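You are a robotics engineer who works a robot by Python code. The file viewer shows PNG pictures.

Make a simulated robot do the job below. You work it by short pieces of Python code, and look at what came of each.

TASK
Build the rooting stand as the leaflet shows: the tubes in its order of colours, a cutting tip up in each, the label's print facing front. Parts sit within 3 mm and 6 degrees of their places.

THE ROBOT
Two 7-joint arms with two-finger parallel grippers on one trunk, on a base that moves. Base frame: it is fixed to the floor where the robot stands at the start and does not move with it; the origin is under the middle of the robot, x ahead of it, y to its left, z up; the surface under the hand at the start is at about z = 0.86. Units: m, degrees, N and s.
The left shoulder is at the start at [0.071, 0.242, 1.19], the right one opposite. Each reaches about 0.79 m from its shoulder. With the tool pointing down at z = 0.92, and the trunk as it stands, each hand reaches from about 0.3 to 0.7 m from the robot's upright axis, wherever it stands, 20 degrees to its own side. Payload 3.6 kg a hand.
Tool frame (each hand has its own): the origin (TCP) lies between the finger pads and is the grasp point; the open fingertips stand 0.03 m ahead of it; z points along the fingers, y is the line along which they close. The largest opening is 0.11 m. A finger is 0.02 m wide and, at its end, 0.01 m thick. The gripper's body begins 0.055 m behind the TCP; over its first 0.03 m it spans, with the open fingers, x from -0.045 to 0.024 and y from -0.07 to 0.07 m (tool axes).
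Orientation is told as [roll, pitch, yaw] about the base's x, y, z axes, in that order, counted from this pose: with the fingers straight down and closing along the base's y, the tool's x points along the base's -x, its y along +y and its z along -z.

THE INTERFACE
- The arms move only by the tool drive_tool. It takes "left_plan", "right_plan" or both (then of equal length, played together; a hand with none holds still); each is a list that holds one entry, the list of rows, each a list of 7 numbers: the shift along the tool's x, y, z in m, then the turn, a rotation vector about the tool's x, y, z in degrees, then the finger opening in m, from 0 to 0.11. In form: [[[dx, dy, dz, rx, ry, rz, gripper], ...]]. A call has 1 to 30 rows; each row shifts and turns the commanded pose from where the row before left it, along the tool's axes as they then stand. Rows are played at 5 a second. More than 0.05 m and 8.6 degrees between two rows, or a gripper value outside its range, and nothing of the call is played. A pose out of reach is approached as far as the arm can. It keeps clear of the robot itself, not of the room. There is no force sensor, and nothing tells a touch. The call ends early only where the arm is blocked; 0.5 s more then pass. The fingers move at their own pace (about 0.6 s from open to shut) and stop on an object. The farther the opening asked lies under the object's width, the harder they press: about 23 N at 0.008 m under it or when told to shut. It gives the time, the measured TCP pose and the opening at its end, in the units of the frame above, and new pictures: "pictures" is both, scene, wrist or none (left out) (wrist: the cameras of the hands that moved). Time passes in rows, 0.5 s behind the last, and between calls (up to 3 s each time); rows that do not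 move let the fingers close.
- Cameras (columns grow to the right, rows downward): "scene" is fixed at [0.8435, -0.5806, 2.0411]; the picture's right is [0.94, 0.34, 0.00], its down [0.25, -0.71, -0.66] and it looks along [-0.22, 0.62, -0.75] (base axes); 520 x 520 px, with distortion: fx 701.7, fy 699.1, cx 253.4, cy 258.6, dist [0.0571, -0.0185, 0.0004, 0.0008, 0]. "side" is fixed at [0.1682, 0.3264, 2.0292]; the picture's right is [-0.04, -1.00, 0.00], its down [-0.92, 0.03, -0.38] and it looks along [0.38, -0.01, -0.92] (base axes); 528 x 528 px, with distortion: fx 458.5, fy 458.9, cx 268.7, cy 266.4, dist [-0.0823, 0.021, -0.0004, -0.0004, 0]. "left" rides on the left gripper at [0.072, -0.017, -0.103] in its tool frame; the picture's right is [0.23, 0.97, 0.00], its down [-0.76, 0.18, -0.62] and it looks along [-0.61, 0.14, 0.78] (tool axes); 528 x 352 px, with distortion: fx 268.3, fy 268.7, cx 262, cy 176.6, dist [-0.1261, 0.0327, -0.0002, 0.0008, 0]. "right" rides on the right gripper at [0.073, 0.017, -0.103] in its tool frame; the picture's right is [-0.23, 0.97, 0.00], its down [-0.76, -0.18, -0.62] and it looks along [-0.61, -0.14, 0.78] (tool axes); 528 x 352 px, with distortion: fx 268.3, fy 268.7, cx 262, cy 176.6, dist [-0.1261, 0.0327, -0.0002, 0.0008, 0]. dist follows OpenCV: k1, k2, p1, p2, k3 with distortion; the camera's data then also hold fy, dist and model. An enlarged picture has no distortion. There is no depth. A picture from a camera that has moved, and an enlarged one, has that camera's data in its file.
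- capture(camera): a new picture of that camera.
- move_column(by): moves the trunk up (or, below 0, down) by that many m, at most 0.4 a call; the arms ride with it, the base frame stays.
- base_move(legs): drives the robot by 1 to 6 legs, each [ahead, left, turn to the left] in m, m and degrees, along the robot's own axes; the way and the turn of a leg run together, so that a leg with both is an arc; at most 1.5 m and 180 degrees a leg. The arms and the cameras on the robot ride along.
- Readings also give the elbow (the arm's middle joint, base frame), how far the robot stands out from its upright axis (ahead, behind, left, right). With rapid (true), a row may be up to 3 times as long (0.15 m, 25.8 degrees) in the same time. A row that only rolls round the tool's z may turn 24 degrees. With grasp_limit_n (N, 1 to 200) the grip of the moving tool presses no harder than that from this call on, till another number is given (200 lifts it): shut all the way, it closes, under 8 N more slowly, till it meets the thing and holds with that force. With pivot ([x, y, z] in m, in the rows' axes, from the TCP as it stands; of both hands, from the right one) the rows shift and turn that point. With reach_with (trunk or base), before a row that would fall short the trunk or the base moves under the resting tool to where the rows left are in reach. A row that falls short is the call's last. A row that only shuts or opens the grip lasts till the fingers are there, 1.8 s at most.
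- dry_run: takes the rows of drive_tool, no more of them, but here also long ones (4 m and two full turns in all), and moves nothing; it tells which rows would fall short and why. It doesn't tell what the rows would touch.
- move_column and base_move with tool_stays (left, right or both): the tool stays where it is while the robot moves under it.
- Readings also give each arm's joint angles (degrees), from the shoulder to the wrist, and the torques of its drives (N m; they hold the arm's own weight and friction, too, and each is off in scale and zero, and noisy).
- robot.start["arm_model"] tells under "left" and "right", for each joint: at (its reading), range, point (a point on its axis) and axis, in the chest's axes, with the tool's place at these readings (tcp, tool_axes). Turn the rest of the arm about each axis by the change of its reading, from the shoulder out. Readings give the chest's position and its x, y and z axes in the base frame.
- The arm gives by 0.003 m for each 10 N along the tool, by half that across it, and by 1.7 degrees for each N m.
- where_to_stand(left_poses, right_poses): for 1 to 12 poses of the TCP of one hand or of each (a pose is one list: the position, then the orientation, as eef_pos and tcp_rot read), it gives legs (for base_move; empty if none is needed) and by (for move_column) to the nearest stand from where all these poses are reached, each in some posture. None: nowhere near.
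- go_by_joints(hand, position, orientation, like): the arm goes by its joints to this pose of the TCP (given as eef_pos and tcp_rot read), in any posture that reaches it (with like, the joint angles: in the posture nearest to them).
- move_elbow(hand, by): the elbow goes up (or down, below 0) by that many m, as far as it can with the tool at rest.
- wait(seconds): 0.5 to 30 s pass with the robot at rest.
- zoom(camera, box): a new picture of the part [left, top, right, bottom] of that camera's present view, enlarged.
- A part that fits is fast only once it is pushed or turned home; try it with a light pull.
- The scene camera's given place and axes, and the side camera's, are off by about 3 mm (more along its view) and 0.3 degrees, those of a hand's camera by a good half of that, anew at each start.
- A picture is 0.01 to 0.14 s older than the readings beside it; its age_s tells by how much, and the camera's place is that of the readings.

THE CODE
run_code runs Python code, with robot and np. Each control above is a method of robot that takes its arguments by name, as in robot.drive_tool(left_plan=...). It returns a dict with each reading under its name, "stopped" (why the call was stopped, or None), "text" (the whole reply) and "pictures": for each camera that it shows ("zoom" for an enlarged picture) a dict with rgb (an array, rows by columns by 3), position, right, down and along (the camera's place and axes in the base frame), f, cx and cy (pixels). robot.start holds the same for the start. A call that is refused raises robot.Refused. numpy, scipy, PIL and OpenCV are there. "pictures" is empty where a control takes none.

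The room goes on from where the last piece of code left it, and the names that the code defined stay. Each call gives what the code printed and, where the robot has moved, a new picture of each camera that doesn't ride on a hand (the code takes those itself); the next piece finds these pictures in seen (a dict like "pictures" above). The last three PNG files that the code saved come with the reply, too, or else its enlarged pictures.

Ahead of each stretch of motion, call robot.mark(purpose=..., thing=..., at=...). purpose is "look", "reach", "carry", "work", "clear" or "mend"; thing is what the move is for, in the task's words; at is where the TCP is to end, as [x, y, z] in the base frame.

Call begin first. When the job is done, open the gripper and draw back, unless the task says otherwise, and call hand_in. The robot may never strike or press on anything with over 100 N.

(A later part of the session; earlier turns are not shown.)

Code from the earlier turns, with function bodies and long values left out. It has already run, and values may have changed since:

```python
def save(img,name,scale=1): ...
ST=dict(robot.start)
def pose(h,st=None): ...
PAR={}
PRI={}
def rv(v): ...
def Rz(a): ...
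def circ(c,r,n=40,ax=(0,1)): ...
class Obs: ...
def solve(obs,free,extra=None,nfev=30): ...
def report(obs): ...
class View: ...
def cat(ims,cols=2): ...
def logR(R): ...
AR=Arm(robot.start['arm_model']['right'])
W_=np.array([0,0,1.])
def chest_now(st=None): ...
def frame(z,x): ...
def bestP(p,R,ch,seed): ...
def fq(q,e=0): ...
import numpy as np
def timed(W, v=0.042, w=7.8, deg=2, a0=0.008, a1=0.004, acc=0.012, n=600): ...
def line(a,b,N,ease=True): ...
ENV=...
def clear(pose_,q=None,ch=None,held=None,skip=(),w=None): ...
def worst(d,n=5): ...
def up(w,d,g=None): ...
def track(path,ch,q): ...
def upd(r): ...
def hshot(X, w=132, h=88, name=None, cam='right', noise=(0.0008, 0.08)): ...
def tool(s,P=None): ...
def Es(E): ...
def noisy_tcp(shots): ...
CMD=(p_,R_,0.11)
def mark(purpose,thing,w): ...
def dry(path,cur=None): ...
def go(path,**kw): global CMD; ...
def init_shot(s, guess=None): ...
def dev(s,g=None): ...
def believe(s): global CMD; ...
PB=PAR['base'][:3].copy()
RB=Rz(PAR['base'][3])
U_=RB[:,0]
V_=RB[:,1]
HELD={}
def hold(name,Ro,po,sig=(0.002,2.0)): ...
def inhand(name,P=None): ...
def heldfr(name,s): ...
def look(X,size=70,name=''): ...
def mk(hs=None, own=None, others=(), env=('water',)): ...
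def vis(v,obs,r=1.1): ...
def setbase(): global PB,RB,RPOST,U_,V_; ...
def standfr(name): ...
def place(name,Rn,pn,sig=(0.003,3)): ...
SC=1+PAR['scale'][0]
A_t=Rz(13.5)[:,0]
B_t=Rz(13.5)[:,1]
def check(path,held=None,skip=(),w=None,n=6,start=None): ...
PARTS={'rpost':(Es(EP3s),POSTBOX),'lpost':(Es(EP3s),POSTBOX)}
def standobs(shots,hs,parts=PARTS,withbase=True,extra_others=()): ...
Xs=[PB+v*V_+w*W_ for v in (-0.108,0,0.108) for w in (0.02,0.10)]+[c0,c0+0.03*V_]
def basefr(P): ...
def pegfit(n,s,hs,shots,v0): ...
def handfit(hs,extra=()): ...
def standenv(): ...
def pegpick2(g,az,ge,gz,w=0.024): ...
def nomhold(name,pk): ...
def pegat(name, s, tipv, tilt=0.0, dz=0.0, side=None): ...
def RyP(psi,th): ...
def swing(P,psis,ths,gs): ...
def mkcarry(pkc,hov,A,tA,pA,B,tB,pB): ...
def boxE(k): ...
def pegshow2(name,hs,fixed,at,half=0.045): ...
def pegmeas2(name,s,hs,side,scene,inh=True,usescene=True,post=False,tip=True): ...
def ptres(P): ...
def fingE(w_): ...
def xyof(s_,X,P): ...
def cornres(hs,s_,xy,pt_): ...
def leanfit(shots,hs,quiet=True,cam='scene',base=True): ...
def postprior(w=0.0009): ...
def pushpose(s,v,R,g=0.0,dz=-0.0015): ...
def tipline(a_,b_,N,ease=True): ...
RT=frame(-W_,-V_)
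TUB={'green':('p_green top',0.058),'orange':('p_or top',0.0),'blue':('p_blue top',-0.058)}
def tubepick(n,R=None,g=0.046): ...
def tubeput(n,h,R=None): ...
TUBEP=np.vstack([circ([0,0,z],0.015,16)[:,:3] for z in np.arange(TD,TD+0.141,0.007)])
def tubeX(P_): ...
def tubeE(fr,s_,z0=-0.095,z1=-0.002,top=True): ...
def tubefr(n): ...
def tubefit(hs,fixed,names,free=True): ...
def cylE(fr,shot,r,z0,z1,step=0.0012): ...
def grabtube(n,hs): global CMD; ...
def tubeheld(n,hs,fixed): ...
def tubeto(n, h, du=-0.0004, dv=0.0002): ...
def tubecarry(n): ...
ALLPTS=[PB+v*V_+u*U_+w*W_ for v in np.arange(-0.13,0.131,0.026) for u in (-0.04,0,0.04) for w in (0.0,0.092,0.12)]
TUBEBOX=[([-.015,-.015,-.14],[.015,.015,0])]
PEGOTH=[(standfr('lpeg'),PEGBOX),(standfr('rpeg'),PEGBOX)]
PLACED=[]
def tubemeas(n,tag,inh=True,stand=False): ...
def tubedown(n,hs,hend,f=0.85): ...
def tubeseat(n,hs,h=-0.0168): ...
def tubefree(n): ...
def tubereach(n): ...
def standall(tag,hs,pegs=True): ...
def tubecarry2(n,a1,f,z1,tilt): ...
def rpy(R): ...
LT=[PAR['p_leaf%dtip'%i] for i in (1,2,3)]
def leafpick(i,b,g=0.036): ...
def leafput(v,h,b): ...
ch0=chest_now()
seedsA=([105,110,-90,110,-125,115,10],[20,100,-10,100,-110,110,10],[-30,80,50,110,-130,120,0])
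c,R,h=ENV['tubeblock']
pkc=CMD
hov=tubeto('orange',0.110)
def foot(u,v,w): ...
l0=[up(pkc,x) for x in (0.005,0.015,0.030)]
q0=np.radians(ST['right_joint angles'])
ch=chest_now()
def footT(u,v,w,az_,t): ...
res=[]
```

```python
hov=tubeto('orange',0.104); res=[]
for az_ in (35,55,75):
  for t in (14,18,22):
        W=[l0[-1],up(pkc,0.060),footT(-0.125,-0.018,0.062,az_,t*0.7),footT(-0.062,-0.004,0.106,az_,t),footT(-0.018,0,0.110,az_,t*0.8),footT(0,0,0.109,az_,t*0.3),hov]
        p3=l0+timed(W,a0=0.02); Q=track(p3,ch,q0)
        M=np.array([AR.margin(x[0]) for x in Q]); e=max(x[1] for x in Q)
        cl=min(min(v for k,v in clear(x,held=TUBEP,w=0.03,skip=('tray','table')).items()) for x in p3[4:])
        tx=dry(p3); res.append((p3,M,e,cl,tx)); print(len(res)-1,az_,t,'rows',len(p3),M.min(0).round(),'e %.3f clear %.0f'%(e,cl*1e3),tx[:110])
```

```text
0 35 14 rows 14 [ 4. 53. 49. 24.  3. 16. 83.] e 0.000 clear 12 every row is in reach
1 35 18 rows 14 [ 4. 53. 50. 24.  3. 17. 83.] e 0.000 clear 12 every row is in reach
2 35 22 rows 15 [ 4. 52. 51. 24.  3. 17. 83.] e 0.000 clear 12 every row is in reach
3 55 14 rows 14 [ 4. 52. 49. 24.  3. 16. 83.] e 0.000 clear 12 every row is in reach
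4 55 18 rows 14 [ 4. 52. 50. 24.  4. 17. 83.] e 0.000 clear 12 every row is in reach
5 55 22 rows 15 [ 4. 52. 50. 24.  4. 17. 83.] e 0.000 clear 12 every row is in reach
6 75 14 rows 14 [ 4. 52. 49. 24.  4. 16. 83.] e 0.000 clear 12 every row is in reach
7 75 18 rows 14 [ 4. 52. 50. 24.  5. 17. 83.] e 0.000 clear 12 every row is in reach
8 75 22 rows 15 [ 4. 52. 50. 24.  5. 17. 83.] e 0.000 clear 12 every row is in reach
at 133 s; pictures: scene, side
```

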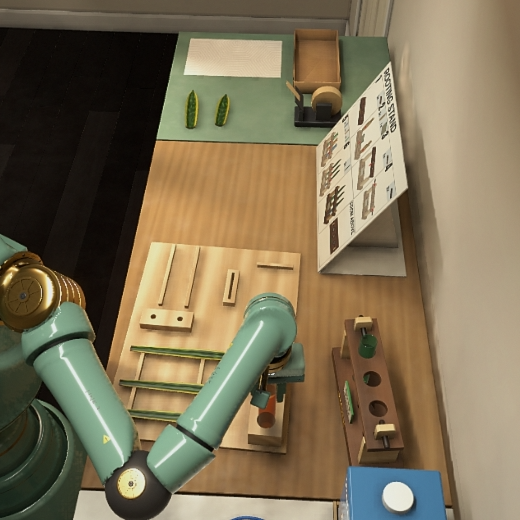

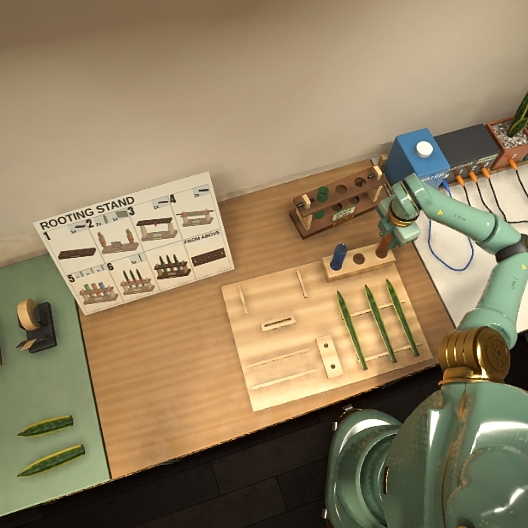

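```python
az_,t=55,16
W=[l0[-1],up(pkc,0.062),footT(-0.125,-0.018,0.066,az_,t*0.7),footT(-0.064,-0.004,0.108,az_,t),footT(-0.018,0,0.111,az_,t*0.8),footT(0,0,0.110,az_,t*0.3),hov]
p3=l0+timed(W,a0=0.018,v=0.028,w=4.5,a1=0.003,acc=0.008)
check(p3,held=TUBEP,w=0.03,skip=('tray','table','tubeblock'))
mark('carry','orange tube',hov)
if go(p3):
    print(ST['right_elbow'])
    hA,aA,bA=tubemeas('orange','A')
```

```text
rows 17 | clear: held/srail 12@16, held/sgreen 25@16, held/leaf3 46@0, held/leaf2 66@0, held/lpeg 66@16, held/rpeg 68@12
   joints: min margin 3 (J5, row 13), max err 0.0000, end [ -22   95   52   61 -153  143   63] m=10
t=137.0 stopped=None w=0.0288 reading-cmd mm [1.2 0.9 0.8] deg [ 0.05 -0.19 -0.09] q [-59.1, 94.0, 95.1, 61.1, -165.0, 150.6, 55.8] tau [5.92, 6.53, 5.55, 1.8, -0.04, -0.24, -0.02] chest z 1.189
[0.6351, -0.0863, 1.2087]
hTorangeA lpost      n=  2 med|e|=0.81 in=0.00
hTorangeA slabel     n= 29 med|e|=0.15 in=1.00
hTorangeA srail      n= 51 med|e|=0.56 in=0.39
hTorangeA base       n= 13 med|e|=0.33 in=0.69
hTorangeA tube       n=109 med|e|=0.10 in=0.97
StorangeA tube       n= 86 med|e|=0.04 in=0.94
CtorangeA tube       n= 26 med|e|=0.10 in=0.96
true-cmd mm [0.72 0.26 2.49] deg [-0.04  0.19  0.07] | in hand [-0.04  0.04  0.01] [ 0.24 -0.29  0.  ]
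top uvw [  0.24   0.12 246.48] foot [  0.35   0.91 106.48]
at 137 s; pictures: scene, side, a.png
```

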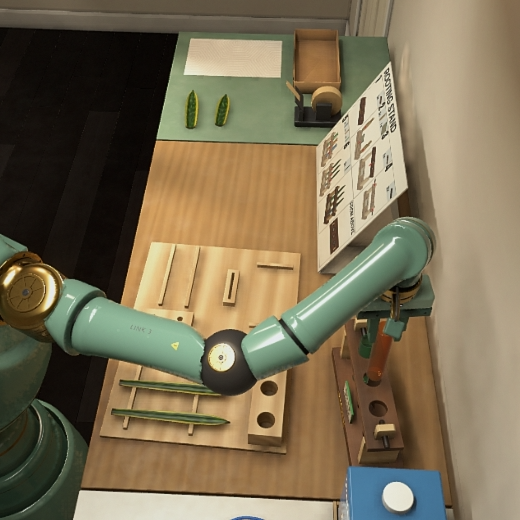

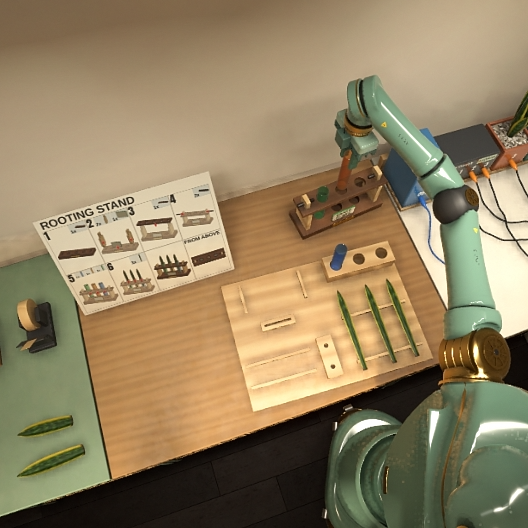

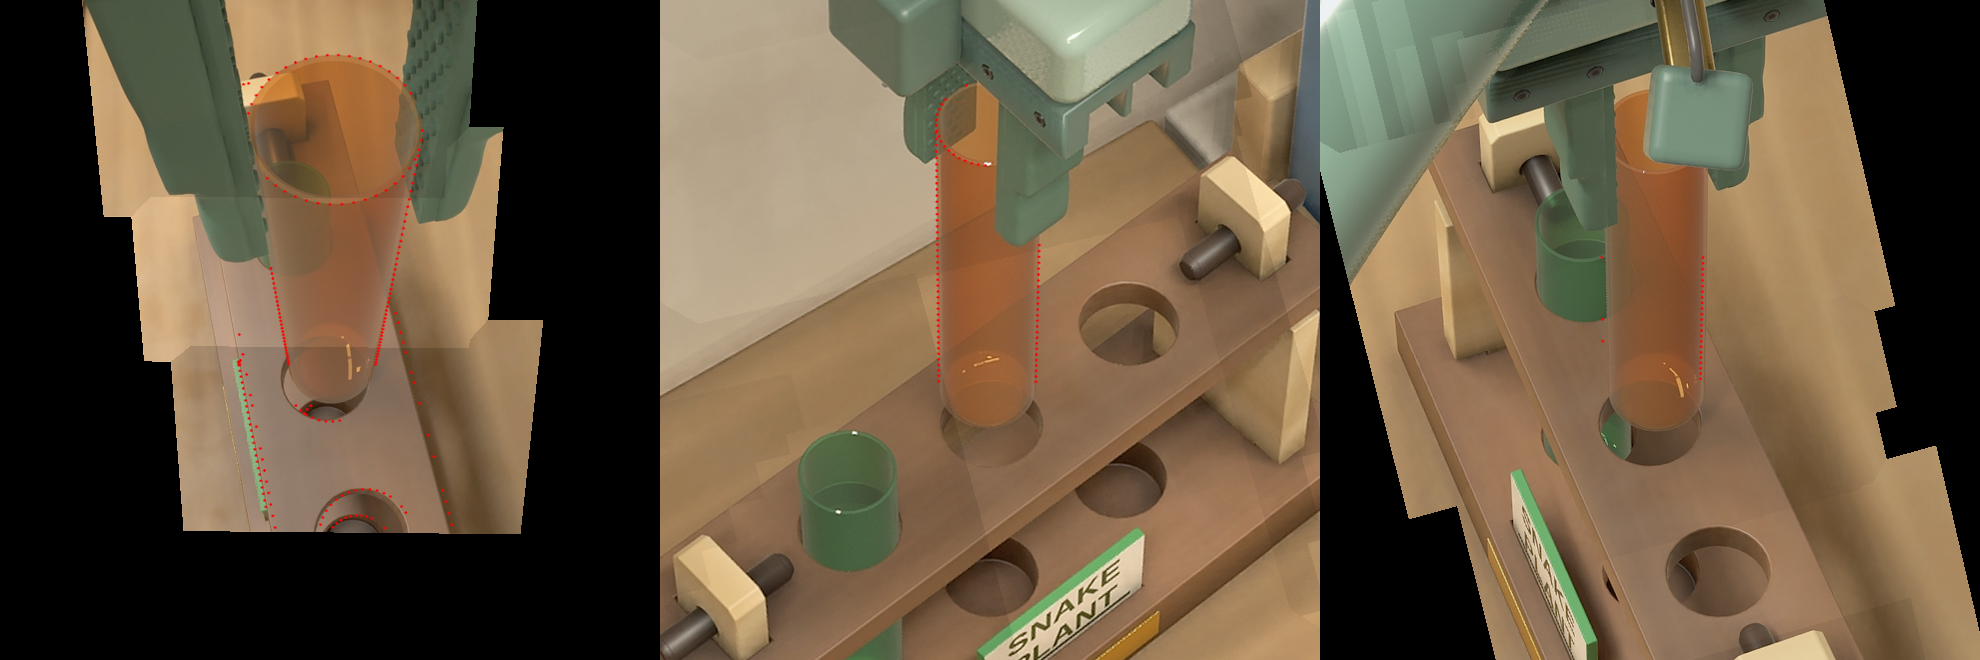

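```python
def tuberefit(n,hs,a_,b_,inh=True,stand=True):
    nm='ht_'+n; fr=heldfr(nm,hs); oth=[(standfr(m),PARTS[m][1]) for m in PARTS]; ex=[(fr,TUBEBOX)]+PEGOTH+[(standfr('s'+m),TUBEBOX) for m in PLACED]
    if stand:
        ob=standobs([a_,b_],hs,extra_others=ex); b0=PAR['base'].copy(); PRI['base']=(b0.copy(),np.array([.003,.003,.00005,2]))
        for r_ in (0.002,0.001,0.0006):
            for o in ob: o.search(r_,thr=1.5)
            solve(ob,['base','srail'])
        setbase(); print('plate',((PAR['base']-b0)[:3]@RB*1e3).round(2),(PAR['base']-b0)[3].round(2),'rail',(PAR['srail'][:3]*1e3).round(2),np.degrees(PAR['srail'][3:]).round(2))
    init_shot(hs)
    for r_ in (0.004,0.002,0.001):
        obG=[Obs(s_,fr,tubeE(fr,s_,-0.13),name='tube',sig=0.00015,mask=mk(hs,None,oth)) for s_ in (a_,b_)]
        for o in obG: o.search(r_,thr=2.0)
        solve(obG,[hs.key],noisy_tcp([hs]))
    report(obG); print(dev(hs))
    obS=[o for o in standobs([hs],hs,extra_others=ex) if o.name!='slabel']
    for r_ in (0.002,0.0012,0.0008,0.0005):
        obG=[Obs(s_,fr,tubeE(fr,s_,-0.13),name='tube',sig=0.00015,mask=mk(hs,None,oth)) for s_ in (hs,a_,b_)]
        for o in obG+obS: o.search(r_,thr=1.3)
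        solve(obG+obS,[hs.key]+([nm] if inh else []),noisy_tcp([hs]))
    report(obS+obG); print(dev(hs),'| in hand',(PAR[nm][:3]*1e3).round(2),np.degrees(PAR[nm][3:]).round(2))
    R,p=fr(PAR); c=PB+TUB[n][1]*SC*V_
    print('top uvw',((p-c)@RB*1e3).round(2),'foot',((p-0.14*R[:,2]-c)@RB*1e3).round(2))
    save(cat([vis(View(s_,p-0.1*W_,0.10,660).gam(),obS+obG,0.7).img for s_ in (hs,a_,b_)],3),'a.png')
PAR['ht_orange'][:]=0
tuberefit('orange',hA,aA,bA)
```

```text
plate [0.02 0.   0.03] -0.0 rail [-0.54 -0.05  0.39] [-0.06  0.28 -0.36]
StorangeA tube       n= 87 med|e|=0.06 in=0.86
CtorangeA tube       n= 50 med|e|=0.07 in=0.92
true-cmd mm [1.34 0.03 1.64] deg [ 0.14 -0.3  -0.06]
hTorangeA lpost      n=  2 med|e|=0.03 in=1.00
hTorangeA srail      n= 73 med|e|=0.12 in=1.00
hTorangeA base       n= 55 med|e|=0.08 in=0.96
hTorangeA tube       n=109 med|e|=0.05 in=0.95
StorangeA tube       n= 85 med|e|=0.05 in=0.98
CtorangeA tube       n= 50 med|e|=0.06 in=0.98
true-cmd mm [1.42 0.19 1.69] deg [ 0.02 -0.23 -0.05] | in hand [ 0.1   0.11 -0.09] [ 0.12 -0.11  0.  ]
top uvw [  0.84  -0.31 245.75] foot [  1.66  -0.23 105.75]
at 137 s; pictures: a.png
```

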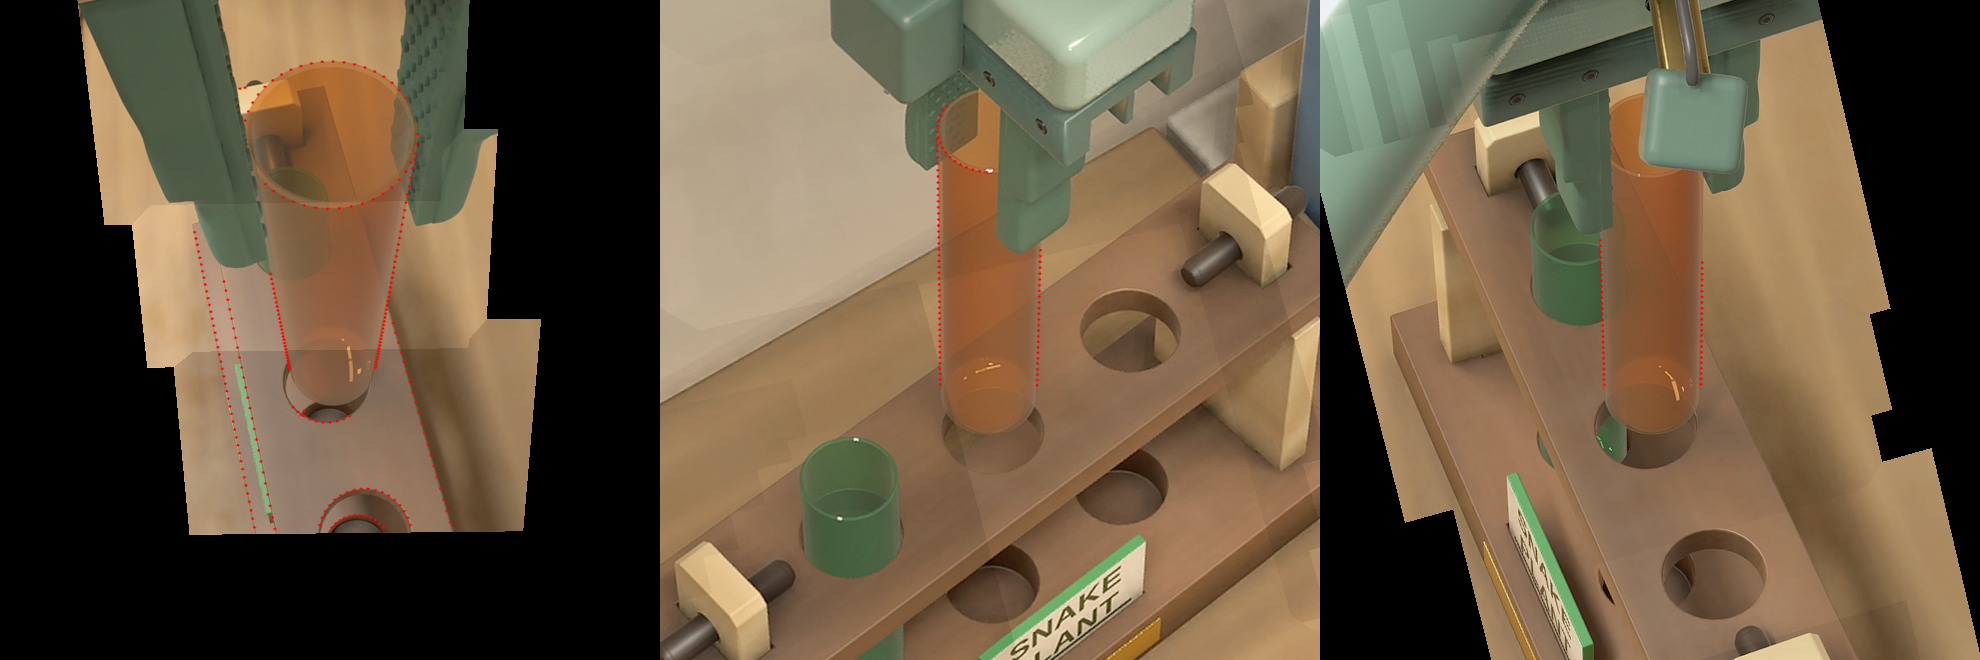

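```python
believe(hA)
mark('carry','orange tube',tubeto('orange',-0.016))
r=upd(robot.move_elbow(hand='right',by=0.08)); print(r['stopped'],ST['right_joint angles'],ST['right_elbow'],(pose('right')[0]-CMD[0])*1e3)
def tubeshots(n,tag):
    nm='ht_'+n; Ro,po=inhand(nm); top=CMD[0]+CMD[1]@po
    hs=hshot(np.vstack([ALLPTS,tubeX(top),tubeX(top-0.04*W_)]),name='hT'+n+tag); init_shot(hs)
    a_,b_=look([top-z*W_ for z in (0.02,0.07,0.12,0.15)]+Xs,name='t'+n+tag); return hs,a_,b_
hA,aA,bA=tubeshots('orange','A2'); tuberefit('orange',hA,aA,bA,stand=False)
```

```text
None [8.7, 108.7, -4.4, 61.3, -110.1, 116.1, 78.4] [0.6211, -0.0998, 1.2861] [-0.5864 -0.2521 -1.0221]
StorangeA2 tube       n= 86 med|e|=0.07 in=0.80
CtorangeA2 tube       n= 50 med|e|=0.10 in=0.92
true-cmd mm [-0.72 -0.75 -0.61] deg [ 0.21  0.11 -0.05]
hTorangeA2 lpost      n=  2 med|e|=0.02 in=1.00
hTorangeA2 srail      n= 72 med|e|=0.11 in=0.99
hTorangeA2 base       n= 55 med|e|=0.09 in=0.96
hTorangeA2 tube       n=109 med|e|=0.05 in=0.98
StorangeA2 tube       n= 86 med|e|=0.05 in=0.97
CtorangeA2 tube       n= 50 med|e|=0.05 in=0.96
true-cmd mm [-0.69 -0.62 -0.67] deg [0.18 0.19 0.  ] | in hand [ 0.18  0.12 -0.3 ] [ 0.16 -0.09  0.  ]
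top uvw [ -0.07  -0.68 245.28] foot [  0.6   -0.06 105.28]
at 139 s; pictures: scene, side, a.png
```

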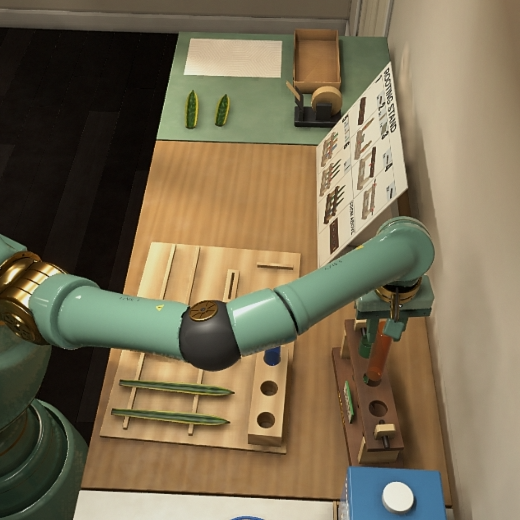

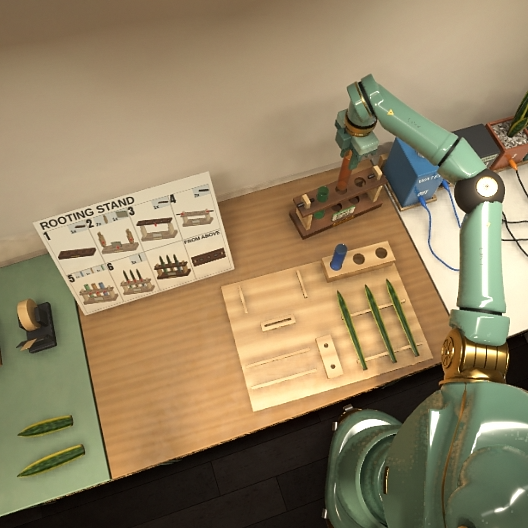

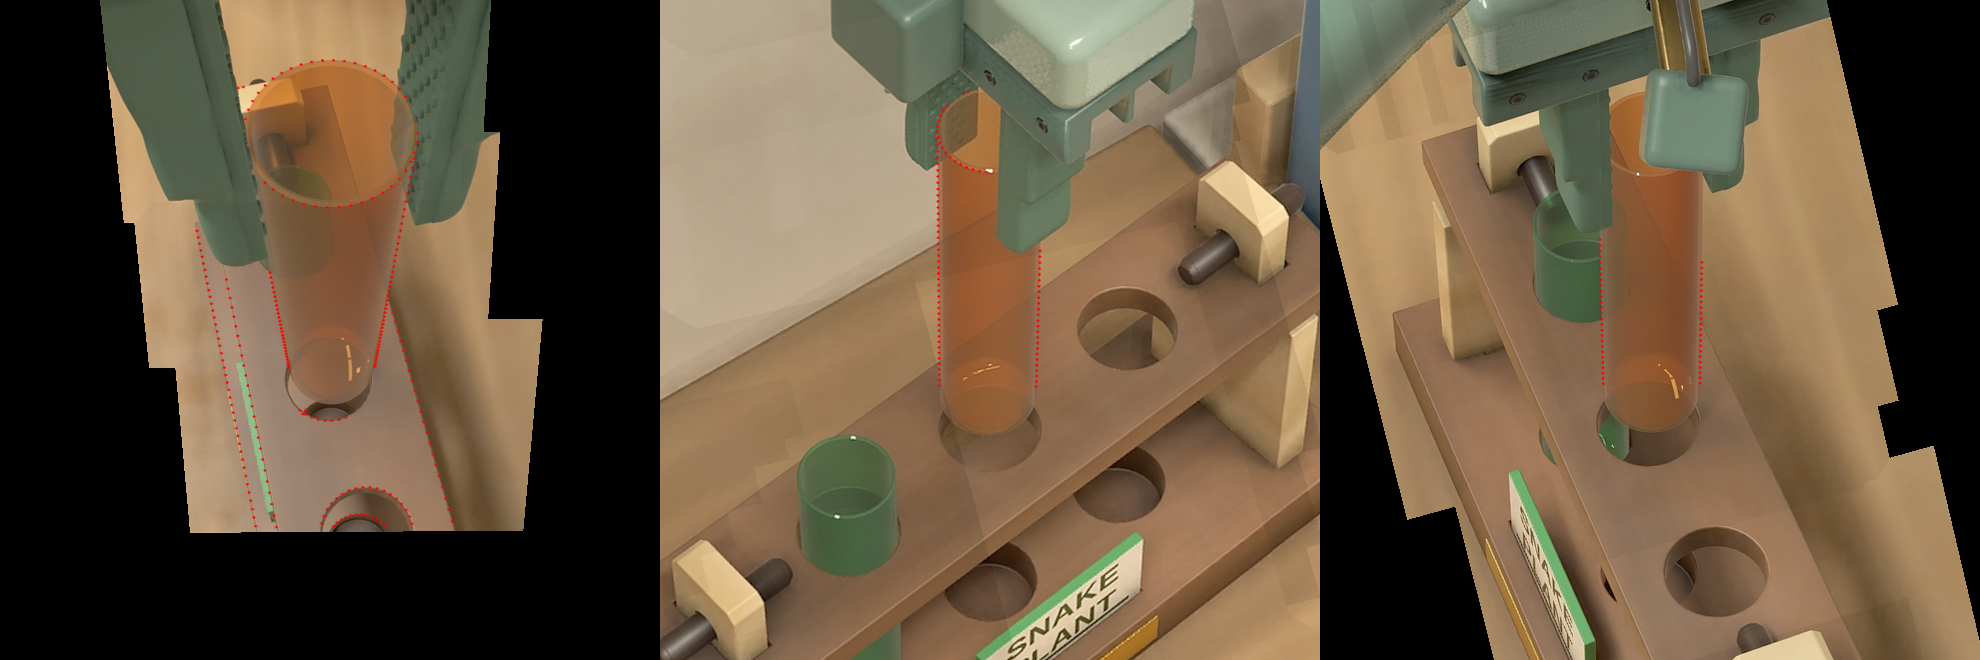

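```python
p4,z=tubedown('orange',hA,0.006,f=0.9)
mark('carry','orange tube',tubeto('orange',-0.016))
go(p4); print(ST['right_elbow'])
hB,aB,bB=tubeshots('orange','B'); tuberefit('orange',hB,aB,bB)
```

```text
[101, 97, 88, 75, 61, 47, 34, 20, 10, 6]
t=141.6 stopped=None w=0.0284 reading-cmd mm [-2.   2.1 -2.1] deg [-0.13  0.21  0.12] q [19.7, 98.7, -17.9, 67.7, -112.7, 105.3, 87.5] tau [5.5, 18.12, 5.81, -0.67, -0.09, -0.2, 0.02] chest z 1.1894
[0.6298, -0.1131, 1.2277]
plate [ 0.04 -0.   -0.04] -0.01 rail [-0.26  0.19  0.35] [-0.25 -0.04 -0.32]
StorangeB tube       n= 31 med|e|=0.38 in=0.55
true-cmd mm [-1.74  0.32 -1.89] deg [-0.09  0.12  0.05]
hTorangeB srail      n= 72 med|e|=0.05 in=0.96
hTorangeB base       n= 49 med|e|=0.06 in=0.98
hTorangeB tube       n= 50 med|e|=0.09 in=0.92
StorangeB tube       n= 38 med|e|=0.07 in=0.89
CtorangeB tube       n=  2 med|e|=0.59 in=0.00
true-cmd mm [-0.7   0.66 -0.95] deg [-0.22  0.23  0.06] | in hand [ 1.52 -0.16  0.5 ] [ 0.78 -1.23  0.  ]
top uvw [ -0.53  -0.8  144.26] foot [0.25 1.73 4.29]
at 142 s; pictures: scene, side, a.png
```

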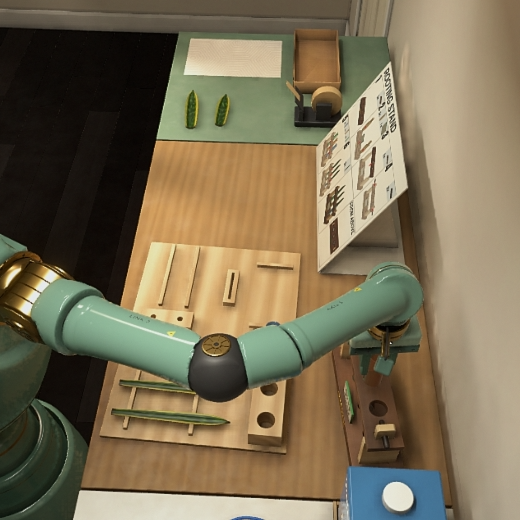

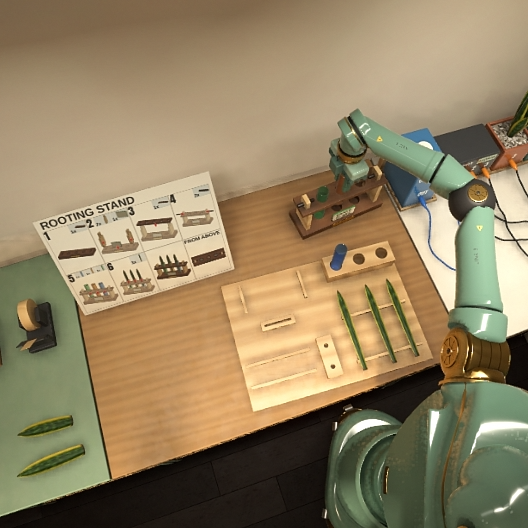

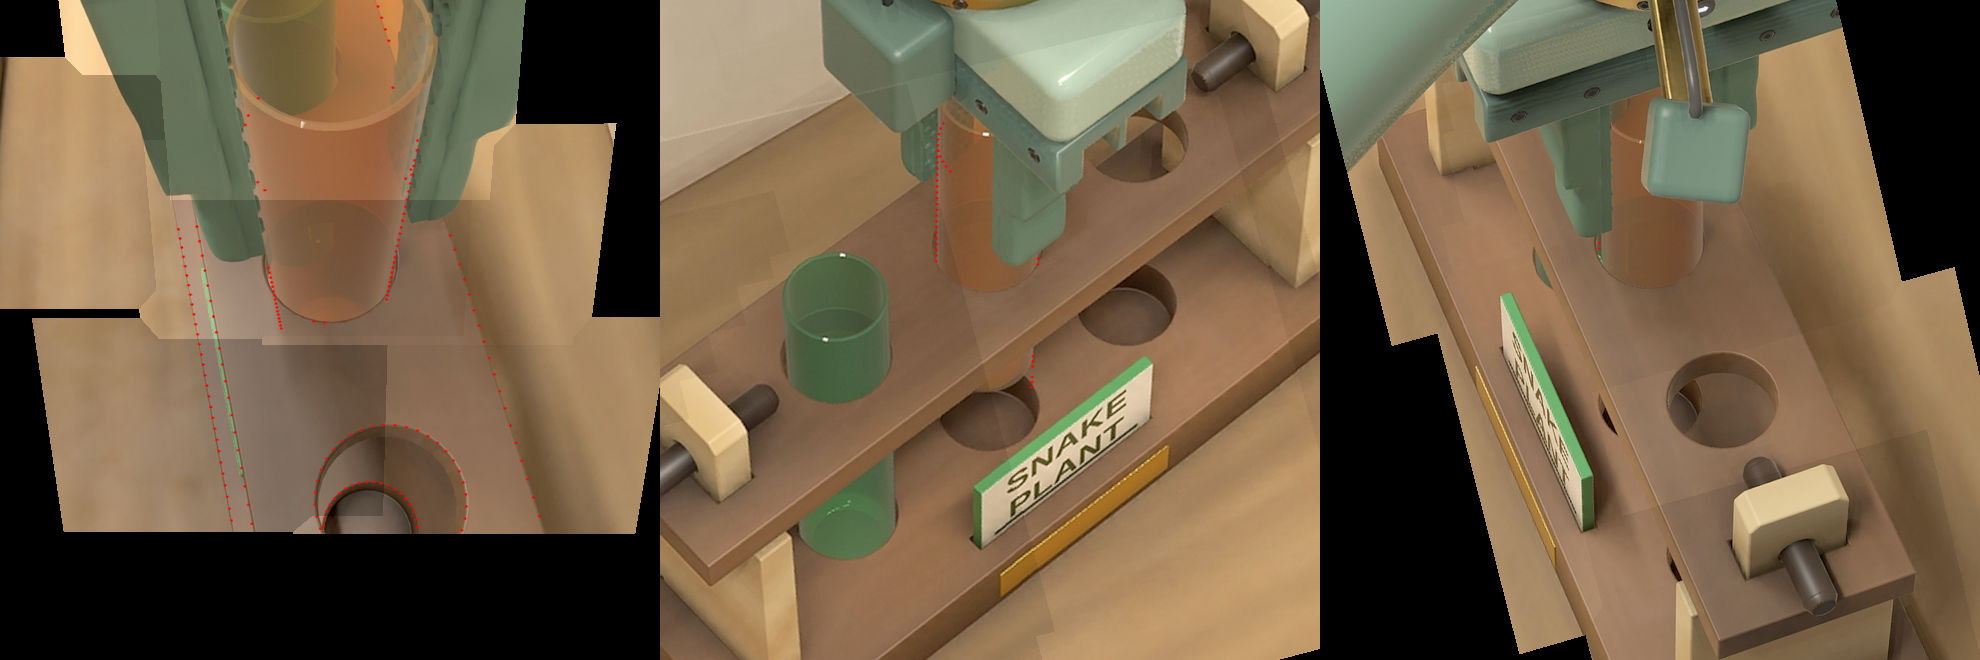

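```python
nm='ht_orange'; fr=heldfr(nm,hB); best=None
PAR[nm][:]=0; Ro,po=HELD[nm]
for dz in np.arange(0.008,0.032,0.001):
    PAR[nm][:3]=-Ro[:,2]*(-dz); o=Obs(hB,fr,circ([0,0,0],0.015,72),name='rim',sig=0.00015,mask=mk(hB)); o.search(0.0006,thr=2.0)
    if best is None or len(o.X)>best[0]: best=(len(o.X),dz)
print(best)
PAR[nm][:]=0; hold(nm,Ro,po+Ro[:,2]*best[1],sig=(0.002,1.5))
hB,aB,bB=tubeshots('orange','B2'); tuberefit('orange',hB,aB,bB); print(inhand(nm)[1])
```

```text
(45, np.float64(0.02000000000000001))
plate [0.01 0.01 0.  ] -0.0 rail [-0.28  0.2   0.4 ] [-0.24  0.06 -0.31]
StorangeB2 tube       n= 29 med|e|=0.36 in=0.59
CtorangeB2 tube       n=  2 med|e|=0.15 in=1.00
true-cmd mm [ 0.48 -0.39 -2.66] deg [-0.1   0.09  0.05]
hTorangeB2 srail      n= 65 med|e|=0.06 in=0.97
hTorangeB2 base       n= 49 med|e|=0.05 in=0.98
hTorangeB2 tube       n= 77 med|e|=0.04 in=0.91
StorangeB2 tube       n= 32 med|e|=0.02 in=1.00
CtorangeB2 tube       n=  3 med|e|=0.59 in=0.00
true-cmd mm [-0.66  0.67 -0.81] deg [-0.22  0.24  0.04] | in hand [ 1.6  -0.16 -3.89] [ 0.69 -1.27  0.  ]
top uvw [ -0.55  -1.29 168.78] foot [-0.02  1.32 28.81]
[ 0.003   0.     -0.0199]
at 142 s; pictures: a.png
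```

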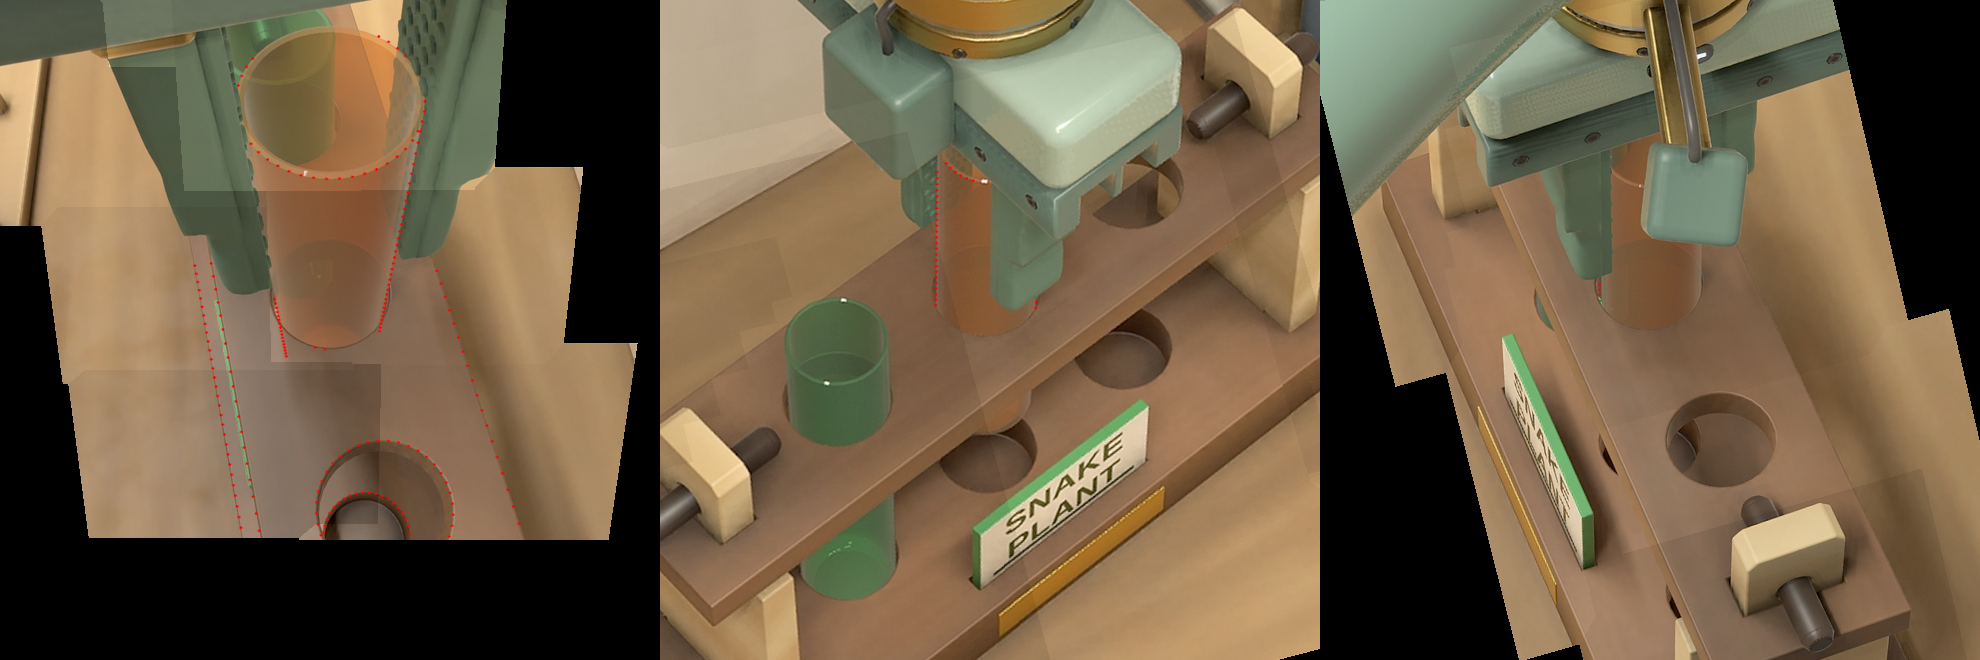

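```python
believe(hB)
def tubepose(n,foot,mid):
    # foot: (u,v,w) of the foot; mid: (u,v) of the axis at the rail's mid height
    c=PB+TUB[n][1]*SC*V_; F=c+RB@np.array(foot); M=c+RB@np.array([mid[0],mid[1],0.086]); ax=(M-F)/np.linalg.norm(M-F)
    Ro,po=inhand('ht_'+n); a_=RT@Ro[:,2]; c_=np.cross(a_,ax); R=rv(c_/max(np.linalg.norm(c_),1e-9)*np.arcsin(np.linalg.norm(c_)))@RT
    return (F+0.14*ax-R@po,R,0.0)
for hf in (0.004,0.005):
    z=tubepose('orange',(0,0.0055,hf),(-0.0003,0.0002)); print(hf,worst(clear(z,w=0.0295),3),(z[0]-CMD[0])@RB*1e3,np.degrees(logR(z[1]@CMD[1].T))@RB)
z=tubepose('orange',(0,0.0055,0.0048),(-0.0003,0.0002))
mark('mend','orange tube',z)
go(line(CMD,z,5))
hC,aC,bC=tubeshots('orange','C'); tuberefit('orange',hC,aC,bC)
R,p=tool(hC); print(worst(clear((p,R,0),w=0.0295),2))
```

```text
0.004 finger/srail 1.3, finger/sgreen 30.6, body/sgreen 59.0 [  0.0402  -1.3288 -24.9142] [ 2.6282  0.0093 -0.0343]
0.005 finger/srail 2.3, finger/sgreen 30.6, body/sgreen 60.0 [  0.0348  -1.4241 -23.9182] [ 2.6738  0.0067 -0.0343]
t=142.8 stopped=None w=0.0284 reading-cmd mm [ 0.3  1.1 -0.4] deg [ 0.11 -0.24  0.2 ] q [25.4, 98.2, -27.5, 67.8, -106.3, 98.0, 89.3] tau [6.13, 17.2, 6.07, -1.09, -0.04, -0.34, 0.0] chest z 1.1894
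plate [-0.01  0.01 -0.03] 0.01 rail [0.   0.53 0.6 ] [ 0.03 -0.08 -0.06]
StorangeC tube       n= 31 med|e|=0.05 in=0.97
true-cmd mm [ 1.    0.69 -0.77] deg [ 0.13 -0.3   0.08]
hTorangeC srail      n= 62 med|e|=0.05 in=0.97
hTorangeC base       n= 44 med|e|=0.06 in=1.00
hTorangeC tube       n= 53 med|e|=0.04 in=0.94
StorangeC tube       n= 31 med|e|=0.05 in=0.97
true-cmd mm [ 0.8   0.75 -0.36] deg [ 0.07 -0.32  0.08] | in hand [ 1.56 -0.16 -3.86] [ 0.68 -1.33  0.  ]
top uvw [  0.42  -3.21 144.14] foot [1.69 5.9  4.45]
finger/srail 1.6, finger/sgreen 30.3
at 143 s; pictures: scene, side, a.png
```

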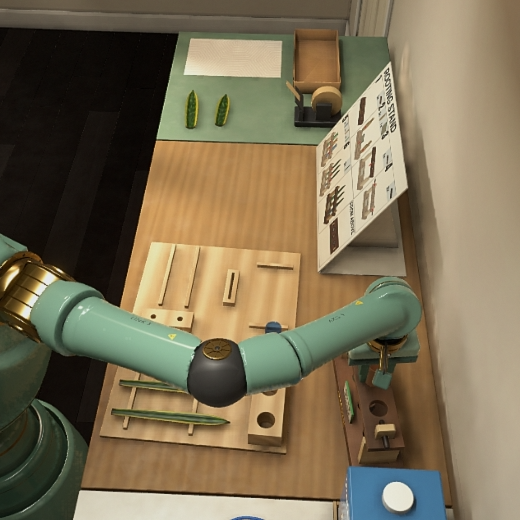

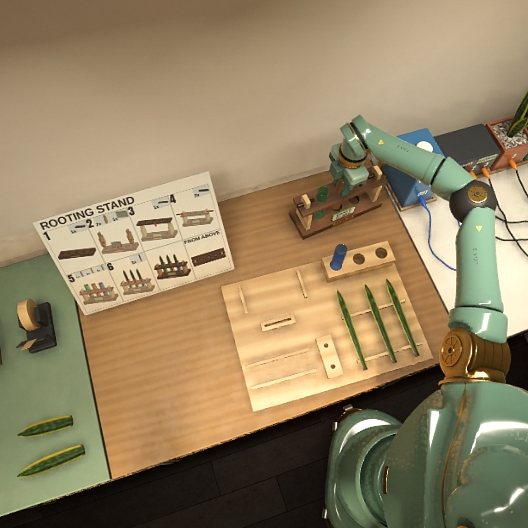

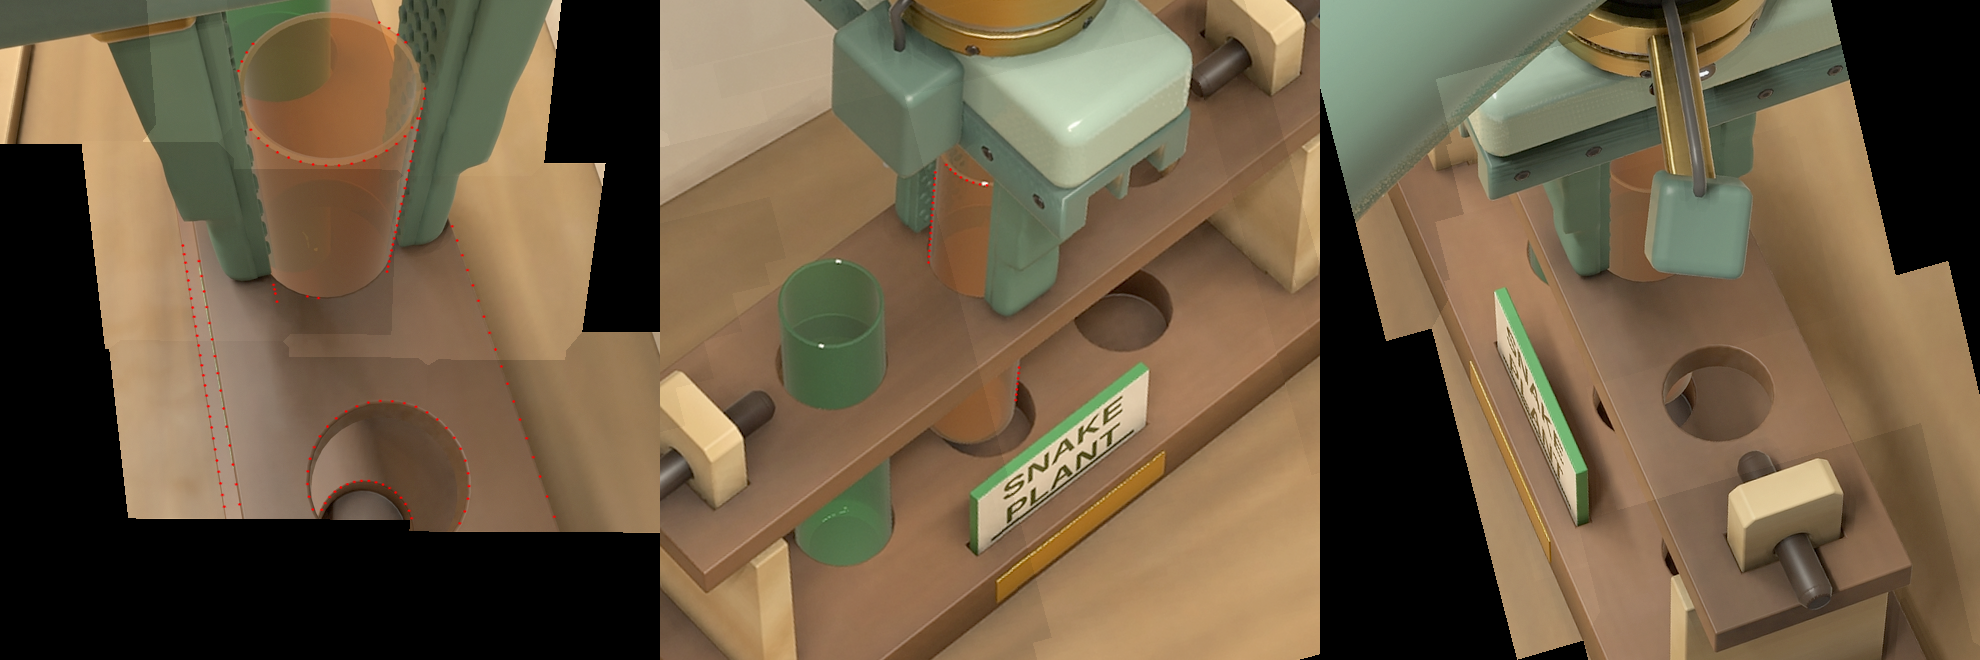

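```python
believe(hC)
o1=(CMD[0],CMD[1],0.035)
u1=(CMD[0]-0.0195*CMD[1][:,2]-0.0007*U_-0.003*CMD[1][:,0]*(-1)*0+0.0025*CMD[1][:,0],CMD[1],0.036)
mark('mend','orange tube',u1)
go([o1]+line(o1,u1,3))
hD,aD,bD=tubeshots('orange','D')
obS=[o for o in standobs([hD],hD,extra_others=PEGOTH+[(standfr('sgreen'),TUBEBOX),(lambda P:(np.eye(3),PB+0.14*W_),TUBEBOX)]) if o.name!='slabel']
for r_ in (0.003,0.0015,0.0007):
    for o in obS: o.search(r_,thr=1.5)
    solve(obS,[hD.key],noisy_tcp([hD]))
report(obS); print(dev(hD))
place('xorange',rv(np.radians([4.2,-0.5,0])),[0.0,-0.004,0.1405],sig=(0.003,2)); fr=standfr('xorange'); oth=[(standfr(m),PARTS[m][1]) for m in PARTS]
for r_ in (0.003,0.0015,0.0008,0.0005):
    obG=[Obs(s_,fr,tubeE(fr,s_,-0.13),name='tube',sig=0.00015,mask=mk(hD,None,oth)) for s_ in (hD,aD,bD)]
    for o in obG: o.search(r_,thr=1.3)
    solve(obG,['xorange'])
report(obG); R,p=fr(PAR); print('top',((p-PB)@RB*1e3).round(2),'foot',((p-0.14*R[:,2]-PB)@RB*1e3).round(2)); Rt,pt=tool(hD); print('top in tool',((p-pt)@Rt*1e3).round(2),np.degrees(Rt.T@R[:,2]).round(2))
save(cat([vis(View(s_,PB+0.07*W_,0.10,660).gam(),obS+obG,0.7).img for s_ in (hD,aD,bD)],3),'a.png')
```

```text
t=144.4 stopped=None w=0.0357 reading-cmd mm [-1.   0.9 -1.3] deg [0.04 0.08 0.01] q [24.8, 99.9, -25.9, 67.6, -106.3, 100.4, 87.9] tau [5.35, 16.82, 6.12, -1.51, -0.1, -0.12, -0.02] chest z 1.1894
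hTorangeD srail      n= 68 med|e|=0.04 in=0.94
hTorangeD base       n= 48 med|e|=0.05 in=0.98
true-cmd mm [ 0.1   0.57 -0.13] deg [-0.06  0.01 -0.08]
hTorangeD tube       n= 88 med|e|=0.11 in=0.92
StorangeD tube       n= 49 med|e|=0.05 in=1.00
top [ -1.6   -3.82 140.  ] foot [2.24 5.59 0.37]
top in tool [1.75 1.71 3.59] [  0.97   1.15 -57.28]
at 144 s; pictures: scene, side, a.png
```

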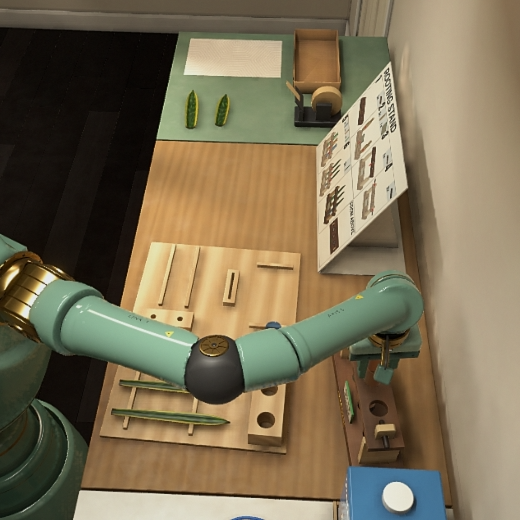

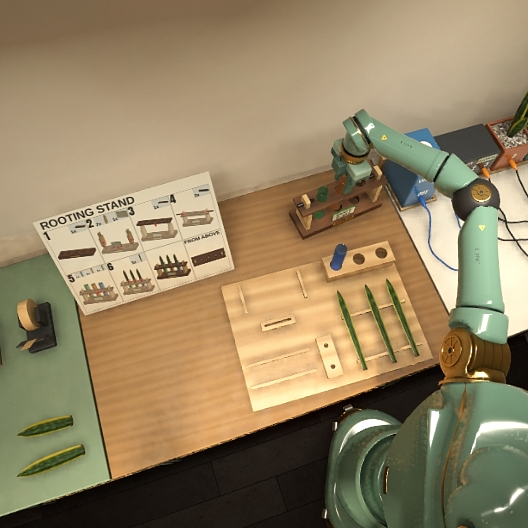

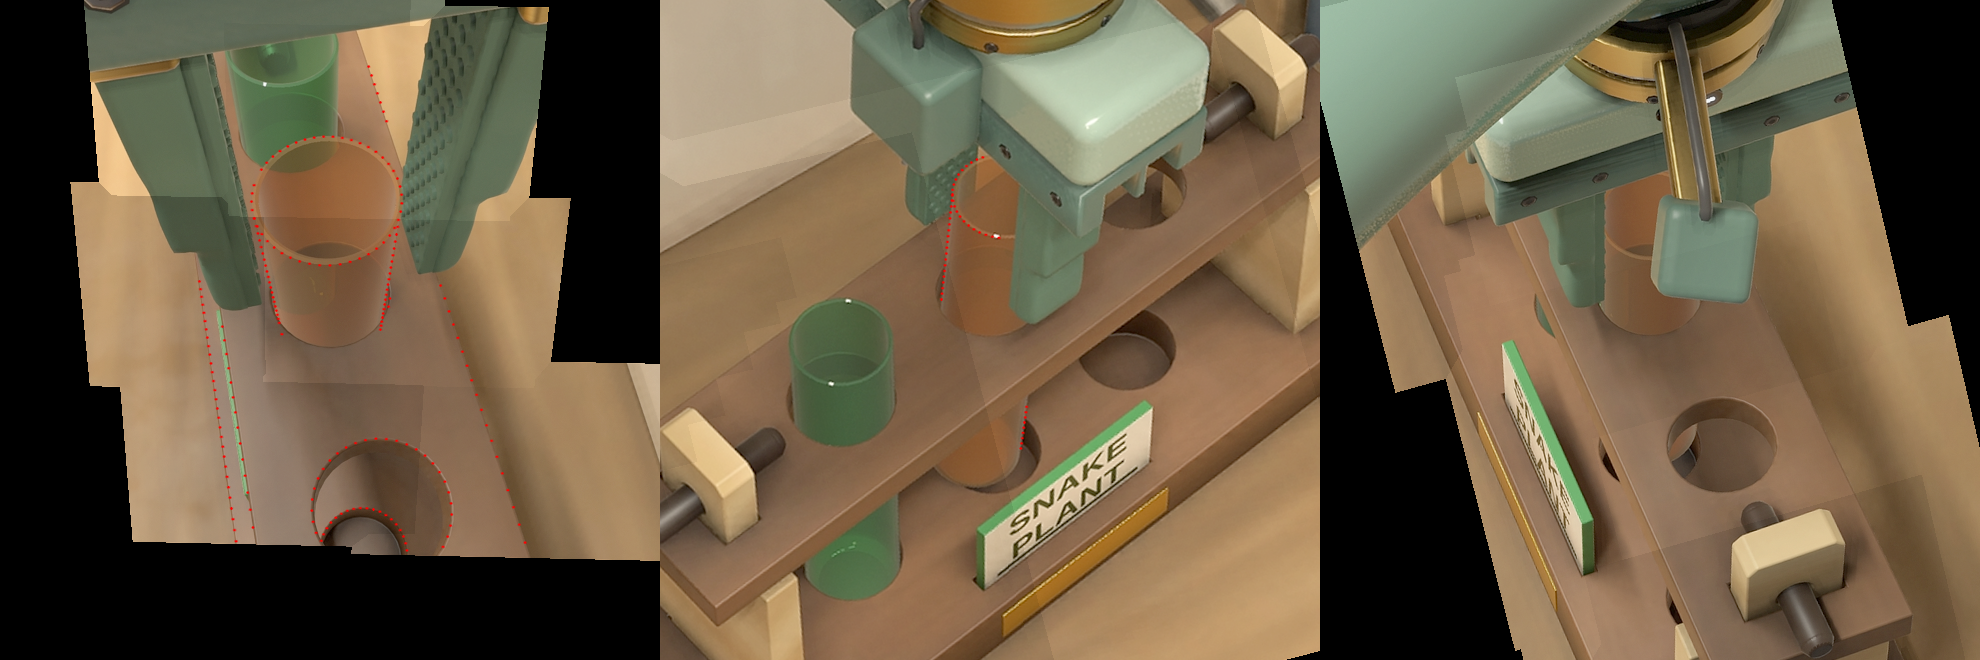

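```python
believe(hD); Rt,pt=tool(hD); R,p=standfr('xorange')(PAR)
ax=Rt.T@R[:,2]; ax[1]=0.003; ax/=np.linalg.norm(ax); po=Rt.T@(p-pt); po[1]=0.0
hold('ht_orange',frame(ax,[1,0,0]),po,sig=(0.001,1.0))
c1=(CMD[0],CMD[1],0.0)
z=tubepose('orange',(-0.0002,0.0,0.003),(-0.0003,0.0001))
mark('mend','orange tube',z)
go([c1,up(c1,0.002)]+line(up(c1,0.0028),z,3))
hE,aE,bE=tubeshots('orange','E'); tuberefit('orange',hE,aE,bE)
```

```text
t=146.5 stopped=None w=0.0288 reading-cmd mm [-1.7  0.4 -0.1] deg [ 0.48 -0.02 -0.08] q [20.2, 98.5, -17.8, 68.2, -114.5, 106.5, 87.6] tau [5.2, 17.68, 6.09, -1.32, -0.2, -0.22, 0.07] chest z 1.188
plate [ 0.01 -0.02 -0.02] -0.01 rail [-0.38 -0.13  0.32] [-0.24 -0.07 -0.22]
StorangeE tube       n= 45 med|e|=0.14 in=0.80
true-cmd mm [-0.49 -1.78  0.91] deg [ 0.71 -0.12 -0.01]
hTorangeE srail      n= 71 med|e|=0.07 in=0.93
hTorangeE base       n= 50 med|e|=0.08 in=0.98
hTorangeE tube       n= 65 med|e|=0.07 in=0.95
StorangeE tube       n= 45 med|e|=0.04 in=1.00
CtorangeE tube       n=  1 med|e|=0.36 in=1.00
true-cmd mm [-0.81 -1.03  1.18] deg [ 0.49  0.   -0.  ] | in hand [0.74 0.02 0.29] [ 0.31 -0.58  0.  ]
top uvw [ -1.63  -1.32 143.88] foot [-0.25  1.03  3.9 ]
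at 147 s; pictures: scene, side, a.png
```

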